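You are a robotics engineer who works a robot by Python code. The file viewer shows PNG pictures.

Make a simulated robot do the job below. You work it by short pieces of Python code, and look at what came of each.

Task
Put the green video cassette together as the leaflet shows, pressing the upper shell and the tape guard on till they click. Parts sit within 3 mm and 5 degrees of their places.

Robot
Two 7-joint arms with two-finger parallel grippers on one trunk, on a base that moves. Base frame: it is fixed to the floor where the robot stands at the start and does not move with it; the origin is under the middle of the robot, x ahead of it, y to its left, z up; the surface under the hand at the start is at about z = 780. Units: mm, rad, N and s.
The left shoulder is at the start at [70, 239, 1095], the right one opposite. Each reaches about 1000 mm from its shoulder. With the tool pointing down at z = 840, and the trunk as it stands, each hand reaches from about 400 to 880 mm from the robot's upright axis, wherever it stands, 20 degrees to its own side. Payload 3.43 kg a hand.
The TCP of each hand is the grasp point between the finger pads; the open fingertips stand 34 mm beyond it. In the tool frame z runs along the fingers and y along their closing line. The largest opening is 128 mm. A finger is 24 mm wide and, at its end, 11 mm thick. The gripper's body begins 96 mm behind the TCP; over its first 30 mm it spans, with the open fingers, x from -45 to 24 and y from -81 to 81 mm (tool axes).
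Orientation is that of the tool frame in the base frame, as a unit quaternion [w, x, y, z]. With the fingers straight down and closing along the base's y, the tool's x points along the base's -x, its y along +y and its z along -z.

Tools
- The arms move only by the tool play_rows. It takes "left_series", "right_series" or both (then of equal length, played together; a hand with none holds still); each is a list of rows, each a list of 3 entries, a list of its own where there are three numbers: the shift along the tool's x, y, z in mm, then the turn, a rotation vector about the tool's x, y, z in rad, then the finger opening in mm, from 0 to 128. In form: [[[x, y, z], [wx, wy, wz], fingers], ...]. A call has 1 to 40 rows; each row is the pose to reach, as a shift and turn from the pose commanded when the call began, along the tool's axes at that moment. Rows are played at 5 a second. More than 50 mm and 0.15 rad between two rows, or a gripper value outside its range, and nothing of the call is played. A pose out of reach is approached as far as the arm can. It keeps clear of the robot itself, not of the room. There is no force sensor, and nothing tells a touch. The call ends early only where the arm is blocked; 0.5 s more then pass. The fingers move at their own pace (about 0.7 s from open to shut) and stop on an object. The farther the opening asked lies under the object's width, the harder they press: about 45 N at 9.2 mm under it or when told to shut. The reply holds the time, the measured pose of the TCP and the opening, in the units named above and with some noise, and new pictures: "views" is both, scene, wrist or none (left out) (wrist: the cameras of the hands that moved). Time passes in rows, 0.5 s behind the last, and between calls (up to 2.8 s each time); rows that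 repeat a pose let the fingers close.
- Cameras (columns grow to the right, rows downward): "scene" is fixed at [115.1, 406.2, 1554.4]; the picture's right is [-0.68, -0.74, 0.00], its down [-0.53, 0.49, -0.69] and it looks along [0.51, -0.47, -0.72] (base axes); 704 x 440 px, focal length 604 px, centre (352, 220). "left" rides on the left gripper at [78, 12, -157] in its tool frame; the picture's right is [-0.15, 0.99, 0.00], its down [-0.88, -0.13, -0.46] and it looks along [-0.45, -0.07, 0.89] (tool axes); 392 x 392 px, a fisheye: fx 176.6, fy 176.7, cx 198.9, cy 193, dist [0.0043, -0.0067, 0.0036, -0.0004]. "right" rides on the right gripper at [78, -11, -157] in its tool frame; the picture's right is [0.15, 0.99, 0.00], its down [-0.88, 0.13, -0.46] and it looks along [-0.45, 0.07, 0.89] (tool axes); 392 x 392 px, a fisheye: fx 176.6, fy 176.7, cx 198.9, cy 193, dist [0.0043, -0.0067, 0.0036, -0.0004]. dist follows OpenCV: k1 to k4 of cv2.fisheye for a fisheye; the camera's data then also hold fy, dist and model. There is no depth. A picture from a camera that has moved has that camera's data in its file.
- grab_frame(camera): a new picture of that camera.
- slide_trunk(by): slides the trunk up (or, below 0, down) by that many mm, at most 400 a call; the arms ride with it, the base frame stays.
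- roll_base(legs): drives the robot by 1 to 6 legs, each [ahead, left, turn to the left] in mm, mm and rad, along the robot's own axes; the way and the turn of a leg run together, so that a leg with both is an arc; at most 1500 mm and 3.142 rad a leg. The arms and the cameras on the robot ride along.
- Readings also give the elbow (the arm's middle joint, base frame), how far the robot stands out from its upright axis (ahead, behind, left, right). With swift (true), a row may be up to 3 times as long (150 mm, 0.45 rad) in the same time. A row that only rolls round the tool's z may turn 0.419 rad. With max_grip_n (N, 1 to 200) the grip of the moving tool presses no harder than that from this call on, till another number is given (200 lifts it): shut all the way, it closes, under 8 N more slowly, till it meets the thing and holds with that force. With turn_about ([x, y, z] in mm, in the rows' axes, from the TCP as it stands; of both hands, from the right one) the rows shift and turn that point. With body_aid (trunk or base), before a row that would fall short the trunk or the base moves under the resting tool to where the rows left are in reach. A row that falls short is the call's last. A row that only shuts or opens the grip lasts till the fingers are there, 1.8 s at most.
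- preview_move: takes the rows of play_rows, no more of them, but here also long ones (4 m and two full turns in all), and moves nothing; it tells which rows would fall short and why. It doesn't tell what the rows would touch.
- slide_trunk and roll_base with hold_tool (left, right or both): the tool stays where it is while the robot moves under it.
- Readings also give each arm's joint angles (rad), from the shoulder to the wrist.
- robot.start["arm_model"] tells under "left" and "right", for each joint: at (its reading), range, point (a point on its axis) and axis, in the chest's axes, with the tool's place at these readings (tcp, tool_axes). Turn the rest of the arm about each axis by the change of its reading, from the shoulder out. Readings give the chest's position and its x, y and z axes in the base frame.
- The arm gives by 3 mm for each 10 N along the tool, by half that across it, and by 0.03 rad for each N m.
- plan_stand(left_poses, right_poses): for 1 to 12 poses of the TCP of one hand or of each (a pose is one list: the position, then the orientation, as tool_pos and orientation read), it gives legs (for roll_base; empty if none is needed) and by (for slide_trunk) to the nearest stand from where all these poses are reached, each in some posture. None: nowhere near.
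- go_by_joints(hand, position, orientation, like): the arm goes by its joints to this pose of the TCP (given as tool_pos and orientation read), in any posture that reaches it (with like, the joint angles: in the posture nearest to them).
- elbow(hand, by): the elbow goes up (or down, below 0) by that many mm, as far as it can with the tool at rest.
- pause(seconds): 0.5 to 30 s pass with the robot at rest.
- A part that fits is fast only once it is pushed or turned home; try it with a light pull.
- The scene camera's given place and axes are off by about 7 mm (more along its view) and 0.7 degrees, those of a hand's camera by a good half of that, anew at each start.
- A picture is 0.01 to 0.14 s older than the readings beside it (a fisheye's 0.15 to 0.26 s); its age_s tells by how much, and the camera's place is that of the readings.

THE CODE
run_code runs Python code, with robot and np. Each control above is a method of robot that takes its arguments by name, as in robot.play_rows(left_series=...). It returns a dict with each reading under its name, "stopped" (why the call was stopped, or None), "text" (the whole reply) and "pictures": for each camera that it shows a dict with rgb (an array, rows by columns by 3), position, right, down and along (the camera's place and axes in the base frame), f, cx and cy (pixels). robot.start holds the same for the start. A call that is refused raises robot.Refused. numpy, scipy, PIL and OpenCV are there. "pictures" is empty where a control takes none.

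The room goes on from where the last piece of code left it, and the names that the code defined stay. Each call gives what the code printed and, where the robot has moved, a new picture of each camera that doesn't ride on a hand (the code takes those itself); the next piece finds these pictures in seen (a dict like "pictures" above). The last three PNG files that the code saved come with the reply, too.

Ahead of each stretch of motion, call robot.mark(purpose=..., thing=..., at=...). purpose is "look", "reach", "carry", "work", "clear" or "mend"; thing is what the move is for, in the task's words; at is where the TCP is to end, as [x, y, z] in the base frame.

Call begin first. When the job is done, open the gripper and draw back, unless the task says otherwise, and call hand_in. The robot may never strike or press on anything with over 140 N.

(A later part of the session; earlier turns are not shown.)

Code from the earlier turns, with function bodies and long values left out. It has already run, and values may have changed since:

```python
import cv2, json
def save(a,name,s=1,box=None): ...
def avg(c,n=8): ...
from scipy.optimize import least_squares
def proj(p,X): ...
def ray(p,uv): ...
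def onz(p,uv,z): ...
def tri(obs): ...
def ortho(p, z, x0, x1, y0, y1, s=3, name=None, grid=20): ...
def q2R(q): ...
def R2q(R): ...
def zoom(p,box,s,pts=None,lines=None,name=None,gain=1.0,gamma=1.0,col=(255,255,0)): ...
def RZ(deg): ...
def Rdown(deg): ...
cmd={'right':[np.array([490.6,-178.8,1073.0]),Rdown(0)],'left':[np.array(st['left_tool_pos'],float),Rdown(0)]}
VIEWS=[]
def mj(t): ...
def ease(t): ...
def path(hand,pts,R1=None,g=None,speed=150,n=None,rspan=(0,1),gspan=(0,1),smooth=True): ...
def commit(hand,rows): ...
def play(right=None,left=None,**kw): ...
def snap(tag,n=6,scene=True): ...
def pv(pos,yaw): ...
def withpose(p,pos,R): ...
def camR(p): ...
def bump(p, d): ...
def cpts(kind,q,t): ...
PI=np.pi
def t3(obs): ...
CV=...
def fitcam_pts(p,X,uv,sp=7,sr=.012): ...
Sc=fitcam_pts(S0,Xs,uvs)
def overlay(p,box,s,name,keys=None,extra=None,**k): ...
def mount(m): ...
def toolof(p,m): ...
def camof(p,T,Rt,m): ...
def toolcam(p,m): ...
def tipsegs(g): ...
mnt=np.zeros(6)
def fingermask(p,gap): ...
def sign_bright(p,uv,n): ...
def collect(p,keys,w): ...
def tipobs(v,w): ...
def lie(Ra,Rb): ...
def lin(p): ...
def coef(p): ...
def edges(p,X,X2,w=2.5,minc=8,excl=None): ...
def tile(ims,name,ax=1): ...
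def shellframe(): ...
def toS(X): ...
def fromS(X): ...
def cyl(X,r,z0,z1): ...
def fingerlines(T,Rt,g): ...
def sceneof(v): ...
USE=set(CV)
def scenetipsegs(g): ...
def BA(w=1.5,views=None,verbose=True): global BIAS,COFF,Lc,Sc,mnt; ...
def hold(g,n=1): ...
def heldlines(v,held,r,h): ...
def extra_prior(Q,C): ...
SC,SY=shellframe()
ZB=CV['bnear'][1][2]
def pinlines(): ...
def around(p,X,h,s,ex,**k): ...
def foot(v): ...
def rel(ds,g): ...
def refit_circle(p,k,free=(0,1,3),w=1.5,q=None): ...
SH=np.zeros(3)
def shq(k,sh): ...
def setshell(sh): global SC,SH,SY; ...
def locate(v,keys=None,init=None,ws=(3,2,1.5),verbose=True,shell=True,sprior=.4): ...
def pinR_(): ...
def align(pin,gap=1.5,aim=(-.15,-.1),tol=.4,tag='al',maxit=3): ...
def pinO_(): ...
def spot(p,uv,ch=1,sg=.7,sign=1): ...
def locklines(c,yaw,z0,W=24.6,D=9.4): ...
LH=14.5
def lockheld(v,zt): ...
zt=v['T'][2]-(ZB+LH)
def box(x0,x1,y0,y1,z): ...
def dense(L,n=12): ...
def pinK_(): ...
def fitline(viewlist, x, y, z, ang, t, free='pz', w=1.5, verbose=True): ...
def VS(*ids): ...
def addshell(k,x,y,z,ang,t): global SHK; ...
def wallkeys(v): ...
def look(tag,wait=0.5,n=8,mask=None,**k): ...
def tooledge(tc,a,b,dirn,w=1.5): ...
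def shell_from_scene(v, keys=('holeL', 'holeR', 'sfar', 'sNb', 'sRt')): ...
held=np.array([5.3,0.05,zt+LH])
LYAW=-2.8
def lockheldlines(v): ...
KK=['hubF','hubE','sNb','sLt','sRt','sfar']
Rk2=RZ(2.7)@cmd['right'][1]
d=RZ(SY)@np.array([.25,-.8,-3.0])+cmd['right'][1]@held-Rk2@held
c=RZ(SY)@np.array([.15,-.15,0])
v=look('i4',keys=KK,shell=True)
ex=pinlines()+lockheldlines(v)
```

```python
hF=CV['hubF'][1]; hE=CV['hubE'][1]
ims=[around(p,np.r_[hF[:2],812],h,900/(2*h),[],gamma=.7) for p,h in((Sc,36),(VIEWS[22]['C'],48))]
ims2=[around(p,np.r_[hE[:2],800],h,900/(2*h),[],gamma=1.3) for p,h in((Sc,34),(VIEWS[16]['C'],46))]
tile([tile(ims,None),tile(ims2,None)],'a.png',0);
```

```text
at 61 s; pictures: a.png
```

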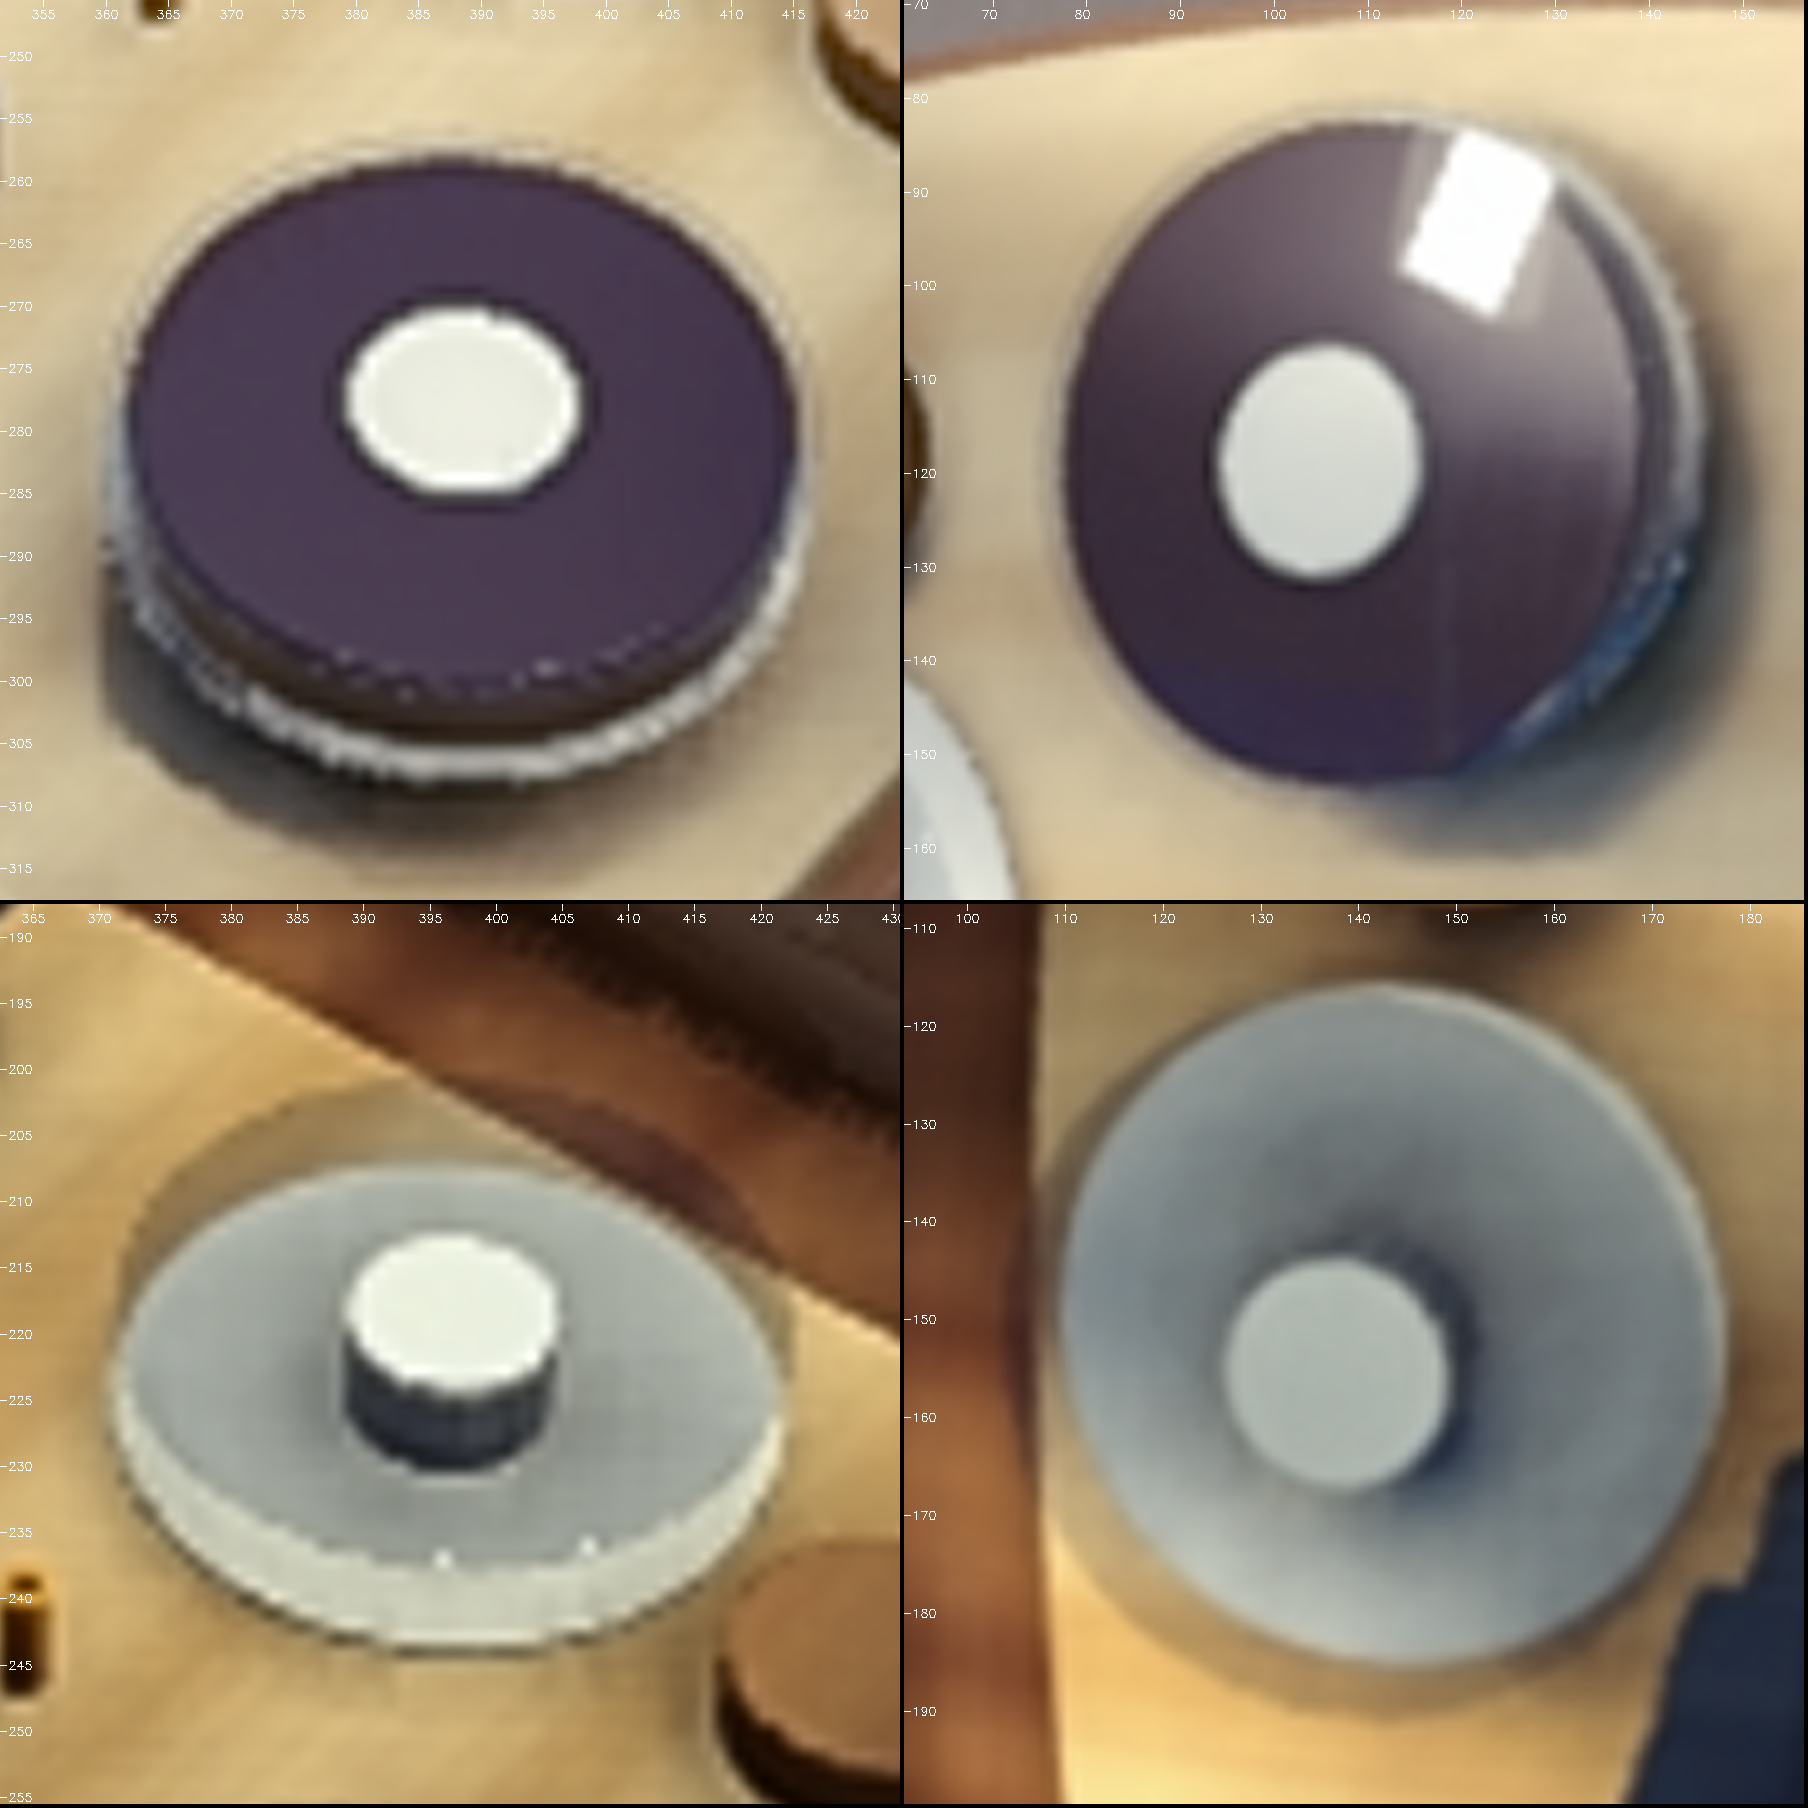

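```python
def fitcirc(cams,q,t,free=(0,1,2,3),w=1.5,far=None):
    q=np.array(q,float); free=list(free)
    for it in range(4):
        O=[]
        for p in cams:
            tt=t
            if far is not None:   # only the side far from (1) or near to (-1) the camera
                d=q[:2]-p['position'][:2]; a=np.arctan2(d[1],d[0])+(0 if far>0 else PI); tt=a+np.linspace(-1.1,1.1,30)
            ok,uv,n=edges(p,cpts('c',q,tt),cpts('c',q,tt+.01),w,minc=3); O.append((p,tt[ok],uv[ok],n[ok]))
        def f(x,sep=False):
            qq=q.copy(); qq[free]+=x; e=[((uv-proj(p,cpts('c',qq,tt)))*n).sum(1) for p,tt,uv,n in O if len(tt)]
            return e if sep else np.concatenate(e)
        s=least_squares(f,np.zeros(len(free)),loss='cauchy',f_scale=.2); e=f(s.x,True); q[free]+=s.x
    print(np.round(q,2),[(len(a),round(float(np.median(np.abs(a))),2)) for a in e]); return q
T60=np.linspace(0,2*PI,60,endpoint=False)
cams=[Sc]+[VIEWS[i]['C'] for i in(3,4,10,16,22,23,25)]
qlo=fitcirc(cams,[591.2,-140,793,44],T60)
qup=fitcirc(cams,[591.2,-140,808.5,44],T60,far=1)
qupn=fitcirc([Sc],[591.2,-140,808.5,44],T60,free=(2,3))
qtape=fitcirc([Sc]+[VIEWS[i]['C'] for i in(0,6,22,25,23)],[502.1,-30.4,822,41.5],T60,far=1)
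qpk=fitcirc([Sc]+[VIEWS[i]['C'] for i in(3,4,22,25,23)],[517.5,-141,802,20],T60,far=1)
ex=[cpts('c',q,np.linspace(0,2*PI,61)) for q in(qlo,qup,qpk,qtape,[hF[0],hF[1],qlo[2]+hF[2]-hE[2],qlo[3]])]
tile([overlay(Sc,(355,195,450,315),9,None,keys=[],extra=ex),overlay(VIEWS[25]['C'],(15,140,110,230),11,None,keys=[],extra=ex)],'a.png');
```

```text
[ 591.05 -140.11  793.06   43.28] [(59, 0.1), (59, 0.05), (60, 0.05), (60, 0.1), (52, 0.1), (59, 0.15), (58, 0.1), (59, 0.15)]
[ 591.4  -140.21  808.07   43.94] [(29, 0.1), (28, 0.1), (28, 0.1), (28, 0.1), (26, 0.09), (11, 1.05), (27, 0.1), (17, 0.75)]
[ 591.2  -140.    808.1    44.11] [(53, 0.11)]
[501.8  -29.84 822.13  41.05] [(30, 0.2), (22, 0.08), (19, 0.1), (30, 0.06), (30, 0.1), (8, 1.05)]
[ 517.7  -141.76  801.89   20.8 ] [(27, 0.1), (30, 0.11), (28, 0.14), (26, 0.28), (29, 0.11), (30, 0.11)]
at 61 s; pictures: a.png
```

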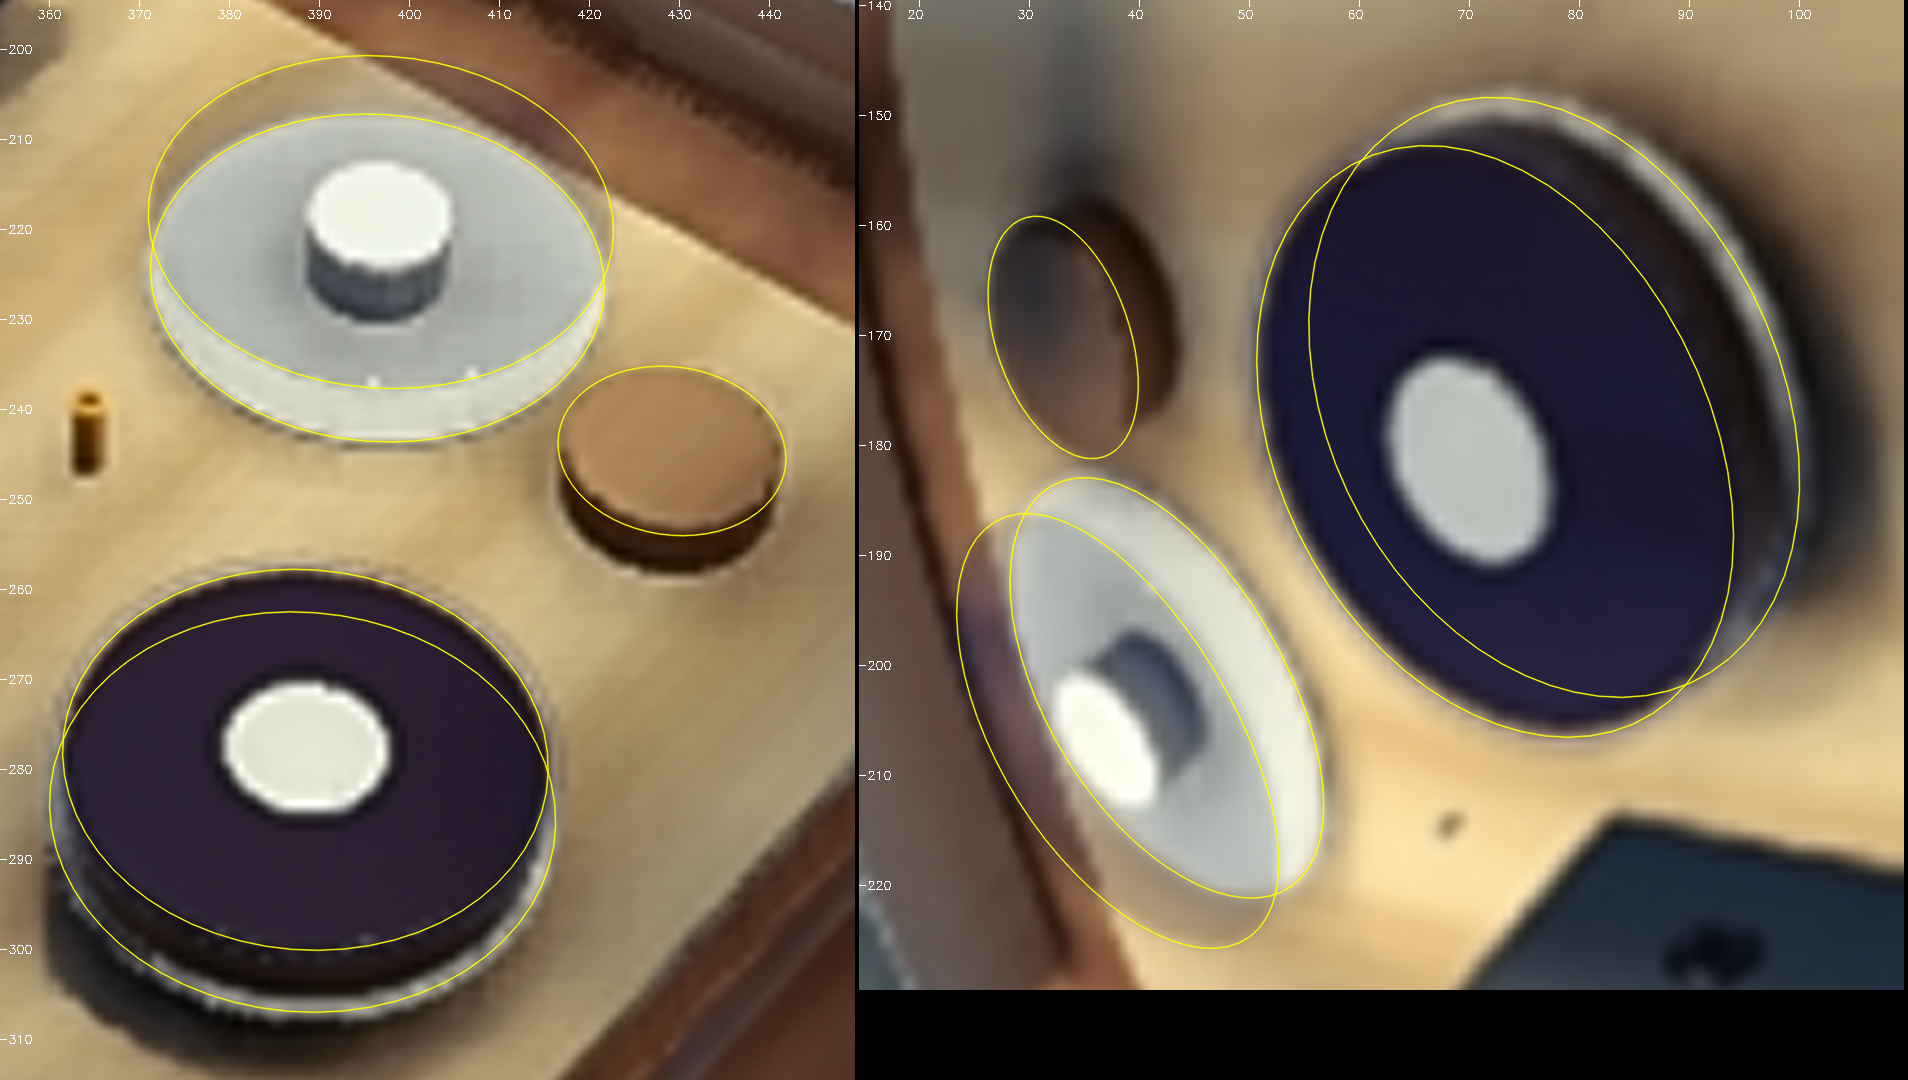

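```python
r=play(rel([[0,.2,-1.0],[0,.3,-1.6]],0))
robot.mark(purpose='clear',thing='red reel lock',at=(cmd['right'][0]+[0,0,30]).tolist())
r=play(hold(33))
Rg=Rdown(8)
tgt=np.array([hF[0],hF[1],822.8-5.5+34])+[1.4,0.1,0.3]
robot.mark(purpose='reach',thing='full reel',at=tgt.tolist())
p0=cmd['right'][0]
r=play(path('right',[p0+[0,0,14],p0+[0,0,50],tgt+[0,10,45],tgt+[0,0,16],tgt],Rg,104,n=13,gspan=(.2,.62)))
v=look('g5'); print('hub in tool',(hF[:3]-v['T'])@v['Rt'])
print(shell_from_scene(v))
exl=locklines(pinK_(),SY,ZB+2.4,26,9.4)
a=overlay(v['C'],(110,110,392,260),4,None)
tile([a,tile([around(sceneof(v),pinK_(),16,18,exl,gamma=.7),around(v['C'],pinK_(),16,18,exl,gamma=.7)],None)],'a.png',0);
```

```text
t 61.8 stopped None | R cmd [452.4 139.2 836.5] read [451.7, 137.5, 835.5] [-0.001, -0.091, 0.996, 0.001] gap 25.2 j [1.548, -0.019, -1.606, 1.796, -1.602, 1.539, -1.506]
t 62.3 stopped None | R cmd [452.4 139.2 836.5] read [451.4, 137.1, 835.4] [-0.001, -0.091, 0.996, 0.0] gap 33.2 j [1.548, -0.019, -1.606, 1.798, -1.602, 1.539, -1.506]
t 65.4 stopped None | R cmd [503.5 -30.3 851.6] read [502.8, -30.1, 850.0] [-0.002, -0.069, 0.998, -0.001] gap 103.5 j [1.573, 0.382, -1.581, 1.993, -1.574, 1.56, -1.67]
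t 65.9 read [502.7, -30.3, 849.9] gap 103.5
28 g5 cam in cmd tool [  79.     -9.69 -155.7 ] cam in read tool [  78.86  -10.2  -157.06]
holeL 40:0.13 holeR 25:0.15 hubF 40:0.10 bnear 80:0.10 bright 16:0.05 sfar 6:0.14 sLt 14:0.13 sNb 30:0.14
g5 T [502.39 -30.01 850.09] -cmd [-1.09  0.3  -1.51] [ 0.9 -0.5 -1.1] shell [-0.24 -0.42 -0.97]
hub in tool [ 0.3823187  -0.37909791 27.00422398]
[-0.42560609 -0.35848997 -0.00055111]
at 66 s; pictures: scene, a.png
```

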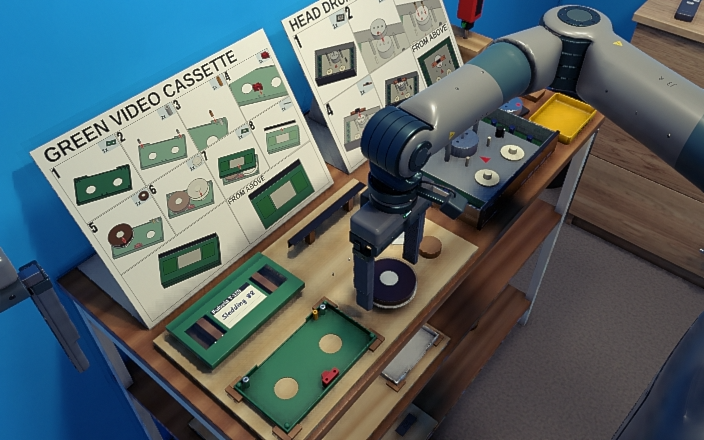

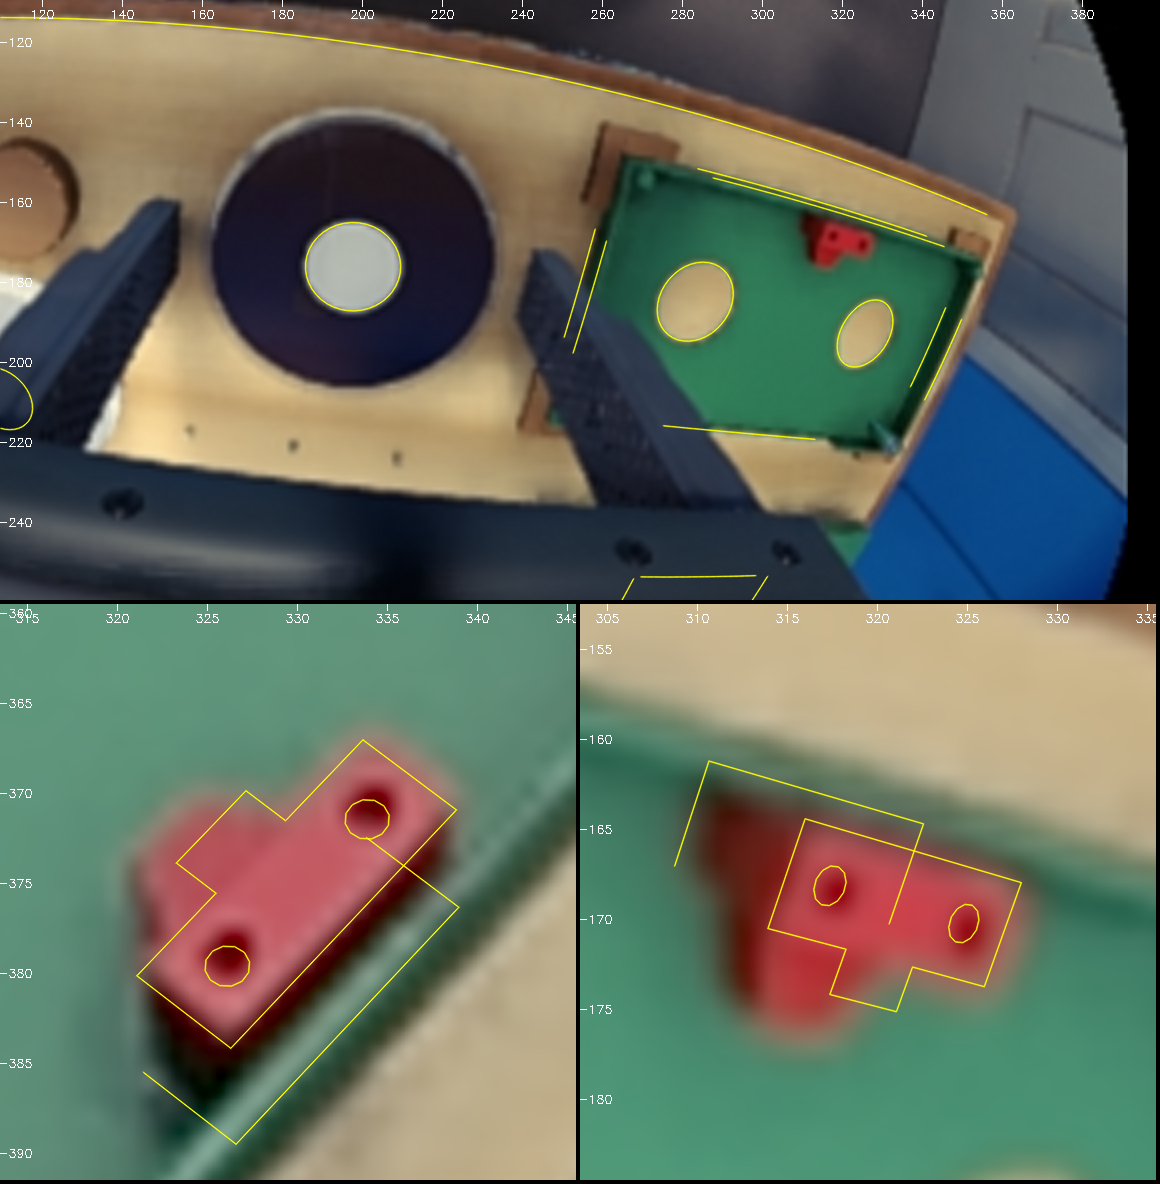

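```python
setshell(shell_from_scene(v))
c=Rg@np.array([.3,-.3,0])+[0,0,1.2]
r=play(rel([c],100)+rel([c],0)*5,max_grip_n=18)
v=look('g5c',shell=False); vg=v; hub=(hF[:3]-v['T'])@v['Rt']; print('hub in tool',hub)
USE.discard('hubF')
def hubintool(v,hub,free=(0,1,3)):
    tc=toolcam(v['R'],mnt); tc['mask']=None; return refit_circle(tc,None,free=free,q=[hub[0],hub[1],hub[2],13.5],w=2.5)
print(hubintool(v,hub))
if 80<r['right_finger_gap']<92:
    hole=lambda k: np.r_[CV[k][1][:2],809.0]
    tgt=hole('holeL')+[0,0,20]-Rg@hub+[1.4,-.5,0.8]
    robot.mark(purpose='carry',thing='full reel into the left hole',at=(tgt-[0,0,20]).tolist())
    p0=cmd['right'][0]
    r=play(path('right',[p0+[0,0,26],tgt+[0,-30,20],tgt],Rg,0,n=13))
    m=np.zeros((392,392),np.uint8); cv2.circle(m,(198,174),42,1,-1); REELMASK=m>0
    v=look('h5',mask=REELMASK,shell=False); q=hubintool(v,hub); print(q)
    print('hub-hole',(v['T']+v['Rt']@q[:3]-hole('holeL'))@RZ(SY))
    overlay(v['C'],(0,90,330,250),5,'a.png'); zoom(sceneof(v),(230,310,350,440),9,name='b.png')
```

```text
t 68.1 stopped None | R cmd [503.2 -30.7 852.8] read [501.6, -30.5, 851.1] [-0.002, -0.069, 0.998, -0.001] gap 85.9 j [1.574, 0.386, -1.58, 1.995, -1.573, 1.562, -1.67]
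t 68.6 read [501.6, -30.5, 851.1] gap 85.9
29 g5c cam in cmd tool [  78.04  -11.19 -156.9 ] cam in read tool [  77.09  -11.96 -158.26]
holeL 40:0.15 holeR 35:0.15 hubF 40:0.10 bnear 80:0.10 bright 16:0.05 sfar 12:0.05 sLt 14:0.25 sNb 30:0.10 sRb 5:0.60
g5c T [502.14 -30.6  851.61] -cmd [-1.08  0.06 -1.19] [-0.9  0.7 -0.4] shell [-0.43 -0.36 -0.55]
hub in tool [1.23483121e-02 2.13057774e-01 2.85304081e+01]
[ 0.03419242  0.07792162 28.53040812 13.33980581]
t 71.6 stopped None | R cmd [479.5 189.3 858.3] read [477.8, 187.8, 857.0] [-0.002, -0.069, 0.998, -0.001] gap 85.9 j [1.583, -0.126, -1.569, 1.588, -1.56, 1.569, -1.566]
t 72.1 read [478.2, 188.2, 856.6] gap 85.9
30 h5 cam in cmd tool [  77.9   -13.2  -156.07] cam in read tool [  77.08  -12.67 -157.46]
holeR 26:0.08 hubE 40:0.15 bnear 69:0.15 bright 6:0.10 sRt 14:0.15 sNb 30:0.15
h5 T [478.15 188.2  858.85] -cmd [-1.36 -1.11  0.52] [ 2.6  1.7 -0.2] shell [-0.43 -0.36 -0.55]
[ 0.04455431  0.04373862 28.53040812 13.32954623]
hub-hole [-0.24697681 -1.68964242 21.31629795]
at 72 s; pictures: scene, a.png, b.png
```

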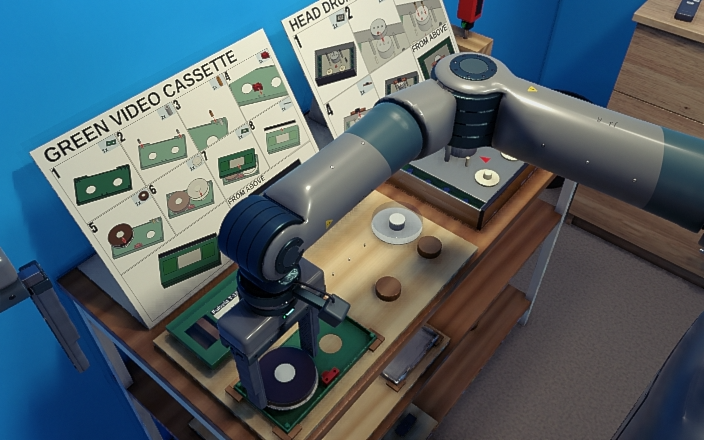

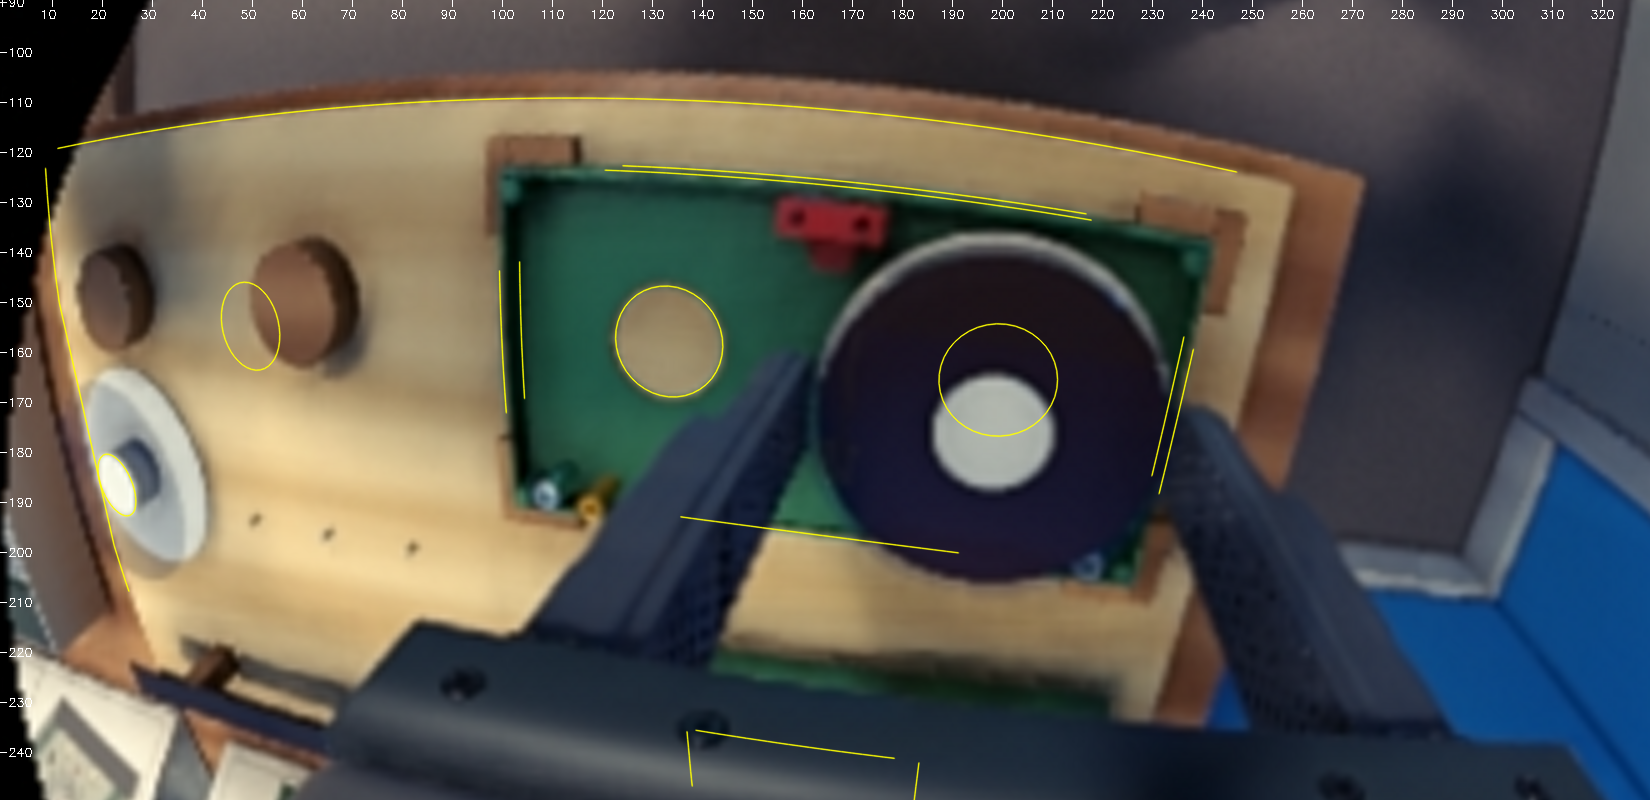

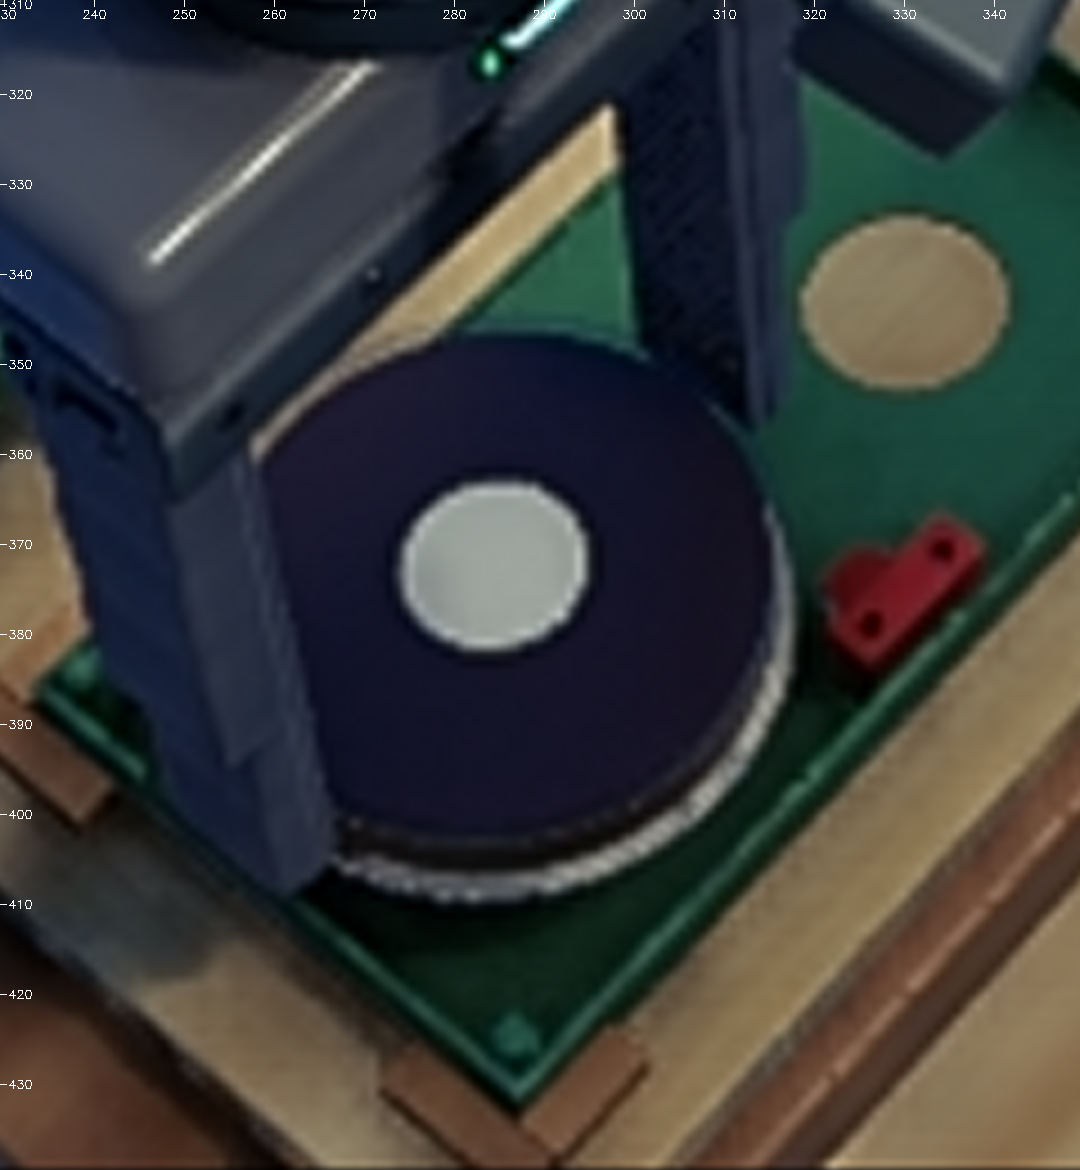

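```python
def reelcheck(v,k):
    q=hubintool(v,hub); X=v['T']+v['Rt']@q[:3]
    qs=refit_circle(sceneof(v),None,q=np.r_[X,13.5],w=2.5)
    e=(X-hole(k))@RZ(SY); es=(qs[:3]-hole(k))@RZ(SY); print('hub in tool',np.round(q,2),'hub-hole',np.round(e,2),'scene',np.round(es,2)); return e,es
e,es=reelcheck(v,'holeL')
d=RZ(SY)@np.array([-(e[0]+es[0])/2,-(e[1]+es[1])/2,6-e[2]])
p0=cmd['right'][0]
r=play(path('right',[p0+d*[1,1,.3],p0+d],None,0,n=4))
v=look('h5b',mask=REELMASK,shell=False); e,es=reelcheck(v,'holeL')
```

```text
hub in tool [ 0.04  0.04 28.53 13.33] hub-hole [-0.25 -1.69 21.32] scene [-0.45 -1.37 21.32]
t 73.5 stopped None | R cmd [479.6 190.9 843. ] read [477.1, 190.7, 842.3] [-0.002, -0.069, 0.998, -0.001] gap 85.9 j [1.562, -0.134, -1.588, 1.58, -1.581, 1.553, -1.566]
t 74.0 read [477.5, 190.8, 841.9] gap 85.9
31 h5b cam in cmd tool [  80.35  -11.7  -156.49] cam in read tool [  78.85  -12.32 -157.25]
holeR 25:0.10 hubE 40:0.15 bnear 65:0.10 bright 6:0.08 sRt 14:0.05 sNb 30:0.10
h5b T [477.87 191.44 843.1 ] -cmd [-1.77  0.57  0.09] [ 2.4  1.7 -0.2] shell [-0.43 -0.36 -0.55]
hub in tool [ 0.05  0.05 28.53 13.33] hub-hole [-0.08  1.56  5.57] scene [-0.38  1.73  5.57]
at 74 s; pictures: scene
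```

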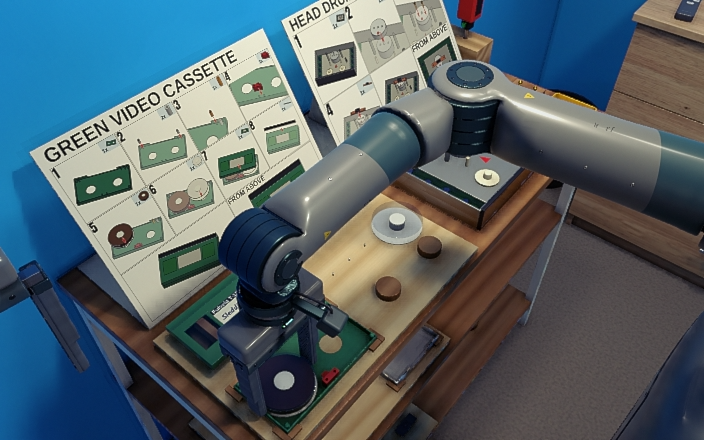

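```python
c=RZ(SY)@np.array([.2,-1.4,0])
r=play(rel([c*.7+[0,0,-.4],c+[0,0,-1.5],c+[0,0,-3.5],c+[0,0,-5.6]],0))
v=look('i5',mask=REELMASK,shell=False); e,es=reelcheck(v,'holeL'); print(shell_from_scene(v,('holeR','sNb','sRt')))
zoom(sceneof(v),(230,320,350,440),8,name='b.png');
```

```text
t 75.0 stopped None | R cmd [480.  189.5 837.4] read [478.2, 187.9, 838.2] [-0.001, -0.069, 0.998, 0.002] gap 85.9 j [1.557, -0.127, -1.592, 1.585, -1.587, 1.546, -1.567]
t 75.5 read [478.0, 188.1, 838.0] gap 85.9
32 i5 cam in cmd tool [  79.15  -12.52 -158.89] cam in read tool [  77.15  -10.24 -158.28]
holeR 25:0.05 hubE 40:0.14 bnear 64:0.10 bright 6:0.08 sfar 5:0.07 sRt 14:0.10 sNb 30:0.10
i5 T [478.46 188.68 838.62] -cmd [-1.57 -0.84  1.2 ] [ 5.6  3.  -1.2] shell [-0.43 -0.36 -0.55]
hub in tool [ 0.04  0.06 28.53 13.33] hub-hole [ 0.11 -1.16  1.09] scene [-0.02 -0.57  1.09]
[-0.41498318 -0.00131232  0.00147892]
at 76 s; pictures: scene, b.png
```

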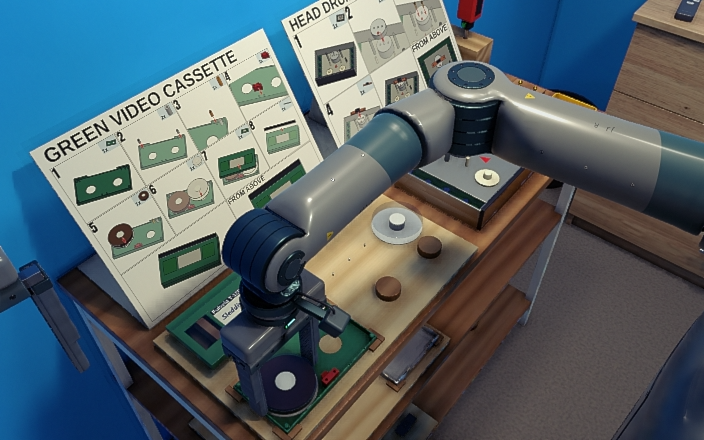

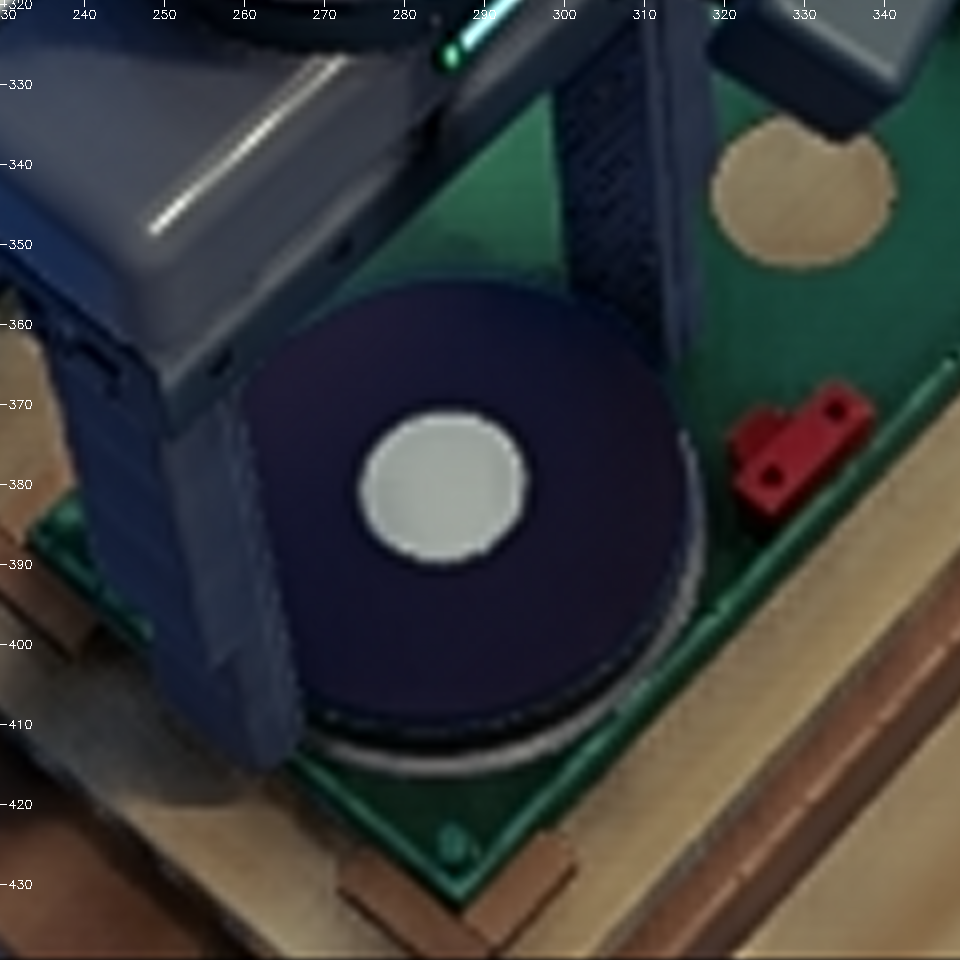

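```python
c=RZ(SY)@np.array([0,.6,-.8])
r=play(rel([c,c],0))
robot.mark(purpose='clear',thing='full reel',at=(cmd['right'][0]+[0,0,30]).tolist())
r=play(hold(100))
Re=Rdown(SY-75)
tgt=np.array([hE[0],hE[1],808.6-5.5+34])+[1.3,0.2,0.8]
p0=cmd['right'][0]
rows=path('right',[p0+[0,0,16],p0+[0,0,50],tgt+[-15,40,60],tgt+[0,0,32]],Re,104,n=20,rspan=(.22,1))
print(robot.preview_move(right_series=rows)['text'])
robot.mark(purpose='reach',thing='empty reel',at=tgt.tolist())
r=play(rows)
USE.discard('holeL')
v=look('g6pre',shell=False); print('hub in tool',(hE[:3]-v['T'])@v['Rt'])
print(shell_from_scene(v,('holeR','sNb','sRt','sLb')))
qs=refit_circle(sceneof(v),None,q=np.r_[hole('holeL'),13.5],w=2.5); print('full reel (scene, z 809)',toS(qs[:3]))
overlay(v['C'],(0,0,392,300),4.5,'a.png');
```

```text
t 76.0 stopped None | R cmd [480.  190.1 836.6] read [478.0, 188.2, 837.9] [-0.001, -0.069, 0.998, 0.004] gap 85.9 j [1.555, -0.127, -1.592, 1.587, -1.588, 1.545, -1.566]
t 76.8 stopped None | R cmd [480.  190.1 836.6] read [477.6, 190.0, 834.6] [0.002, -0.068, 0.998, 0.0] gap 100.2 j [1.555, -0.133, -1.599, 1.585, -1.595, 1.545, -1.56]
every row is in reach
t 81.2 stopped None | R cmd [ 592.5 -139.9  869.9] read [590.9, -141.9, 869.4] [0.0, 0.552, 0.834, -0.001] gap 103.2 j [1.614, 0.585, -1.583, 1.819, -1.536, 1.573, -0.738]
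t 81.7 read [590.7, -141.9, 869.2] gap 103.2
33 g6pre cam in cmd tool [  76.81  -13.88 -157.2 ] cam in read tool [  77.85  -11.58 -157.97]
hubE 32:0.10 bnear 42:0.06 bright 11:0.10 sRb 14:0.10
g6pre T [ 591.3  -140.6   869.75] -cmd [-1.18 -0.75 -0.15] [-4.7  0.9  5.4] shell [-0.43 -0.36 -0.55]
hub in tool [ 0.79997512  0.27124601 60.88877073]
[-4.65846328e-01  2.87871969e-01  2.16345130e-04]
full reel (scene, z 809) [-7.35566525e-02  4.65220867e+01  8.09000000e+02]
at 82 s; pictures: scene, a.png
```

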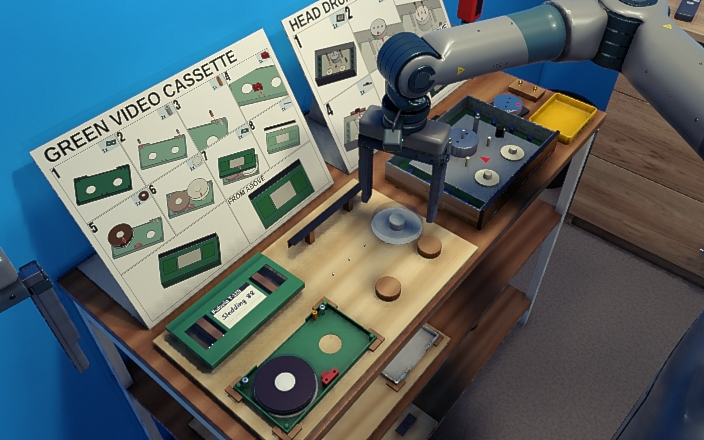

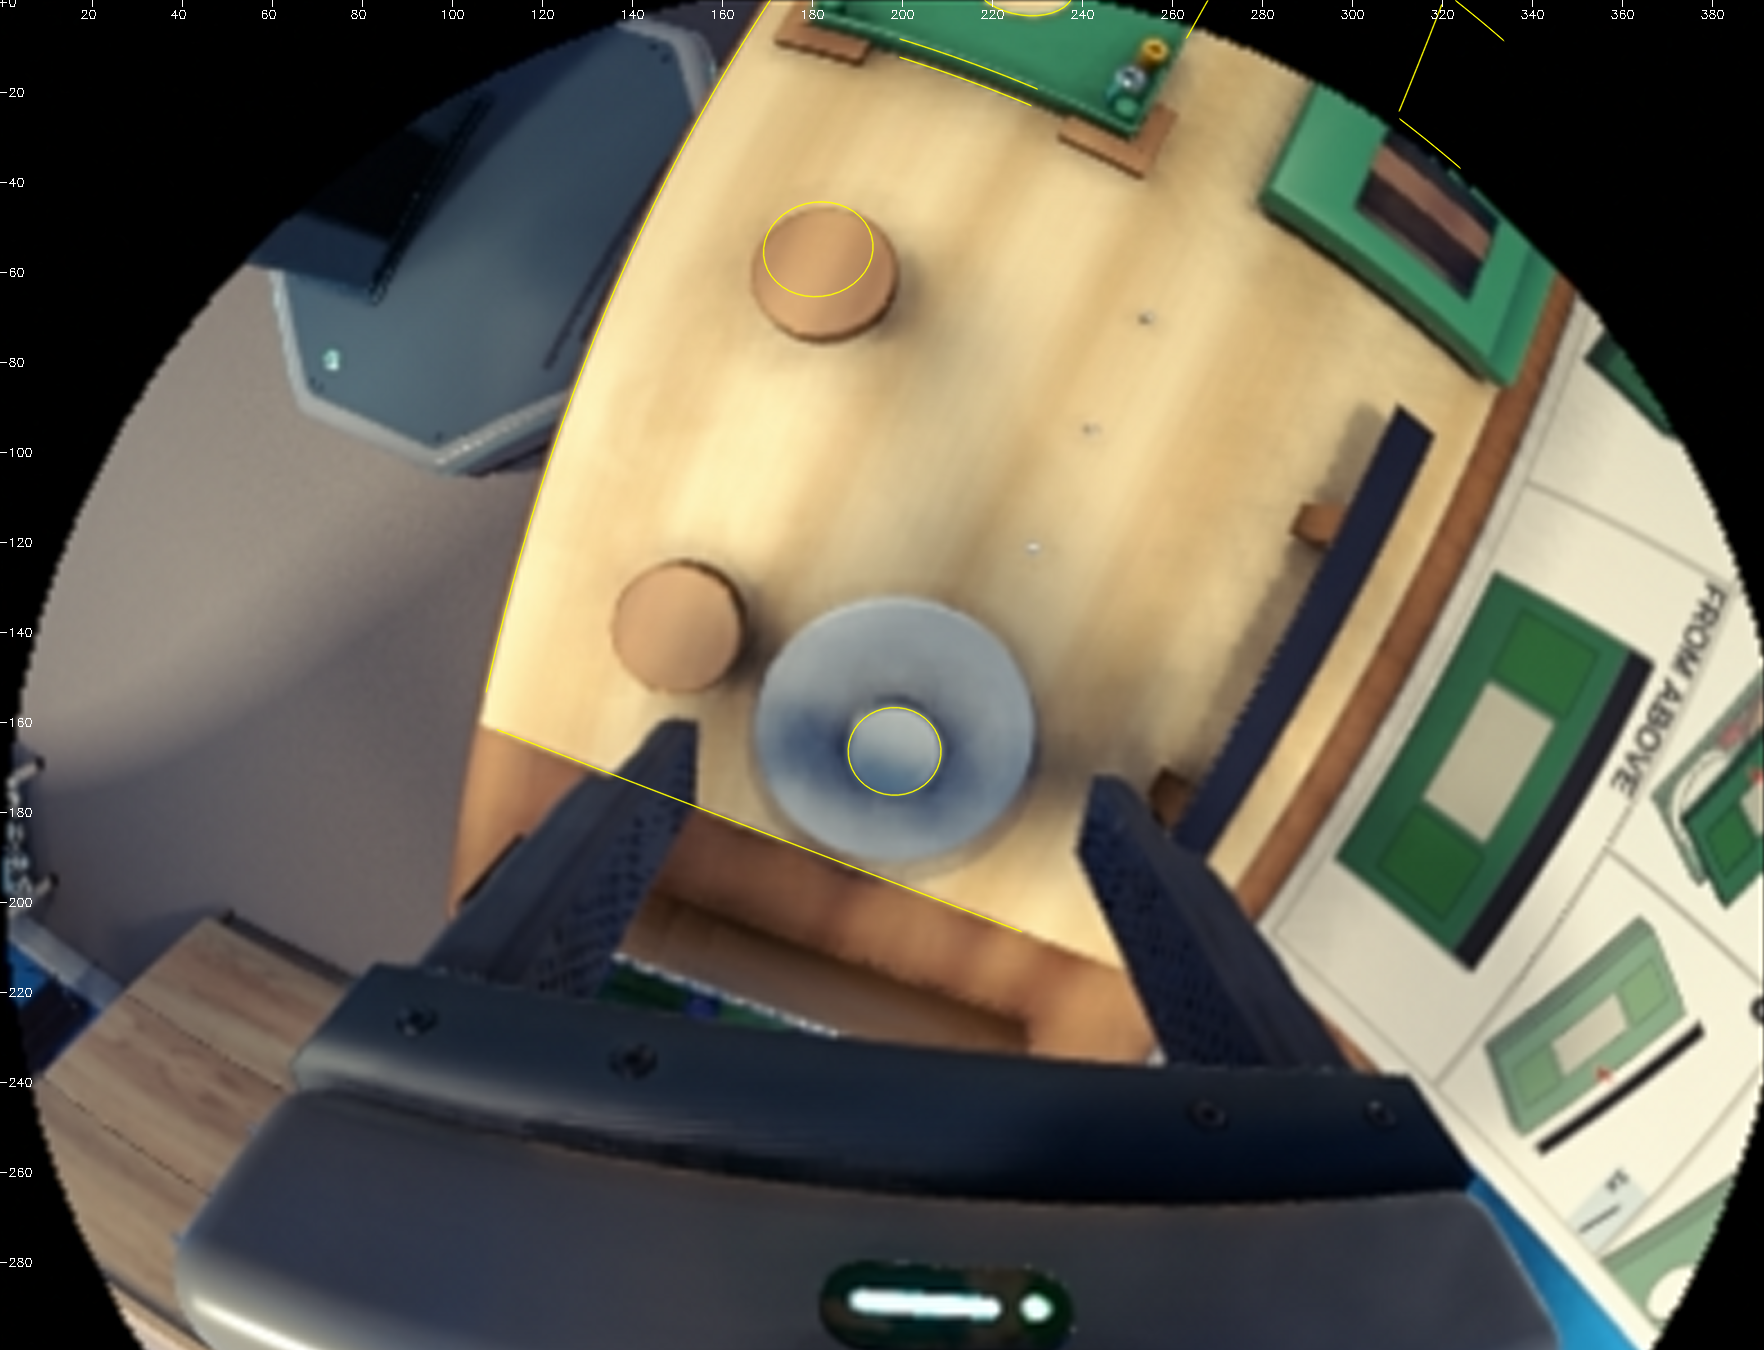

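```python
setshell(shell_from_scene(v,('holeR','sNb','sRt','sLb')))
Re=Rdown(SY-67)
off=v['T']-v['cmd'][0]
tgt=np.array([hE[0],hE[1],808.6-5.3+34])-off*[1,1,0]+[0,0,.6]
r=play(path('right',[tgt],Re,102,n=5,rspan=(0,.7)))
v=look('g6',shell=False); hb=(hE[:3]-v['T'])@v['Rt']; print('hub in tool',hb)
tc=toolcam(v['R'],mnt); tc['mask']=None
print('lower flange in tool',refit_circle(tc,None,q=[hb[0],hb[1],hb[2]+15.8,43.3]))
overlay(v['C'],(100,80,300,240),7,'a.png',extra=fingerlines(v['T'],v['Rt'],v['gap'])); zoom(sceneof(v),(340,170,460,270),9,name='b.png');
```

```text
t 83.2 stopped None | R cmd [ 592.4 -139.3  837.9] read [591.3, -140.2, 836.3] [-0.001, 0.492, 0.871, -0.002] gap 102.1 j [1.566, 0.583, -1.602, 1.817, -1.587, 1.538, -0.878]
t 83.7 read [591.4, -140.3, 836.2] gap 102.1
34 g6 cam in cmd tool [  77.53  -13.4  -157.2 ] cam in read tool [  77.88  -12.59 -158.86]
hubE 40:0.10 bnear 37:0.05 bright 15:0.10 sRb 5:0.20
g6 T [ 591.71 -139.97  837.68] -cmd [-0.65 -0.67 -0.22] [-3.3  1.6  4. ] shell [-0.47  0.29  0.22]
hub in tool [ 0.2621846  -0.40608342 28.82347348]
lower flange in tool [ 0.53112084 -0.46088038 44.62347348 43.24244159]
at 84 s; pictures: scene, a.png, b.png
```

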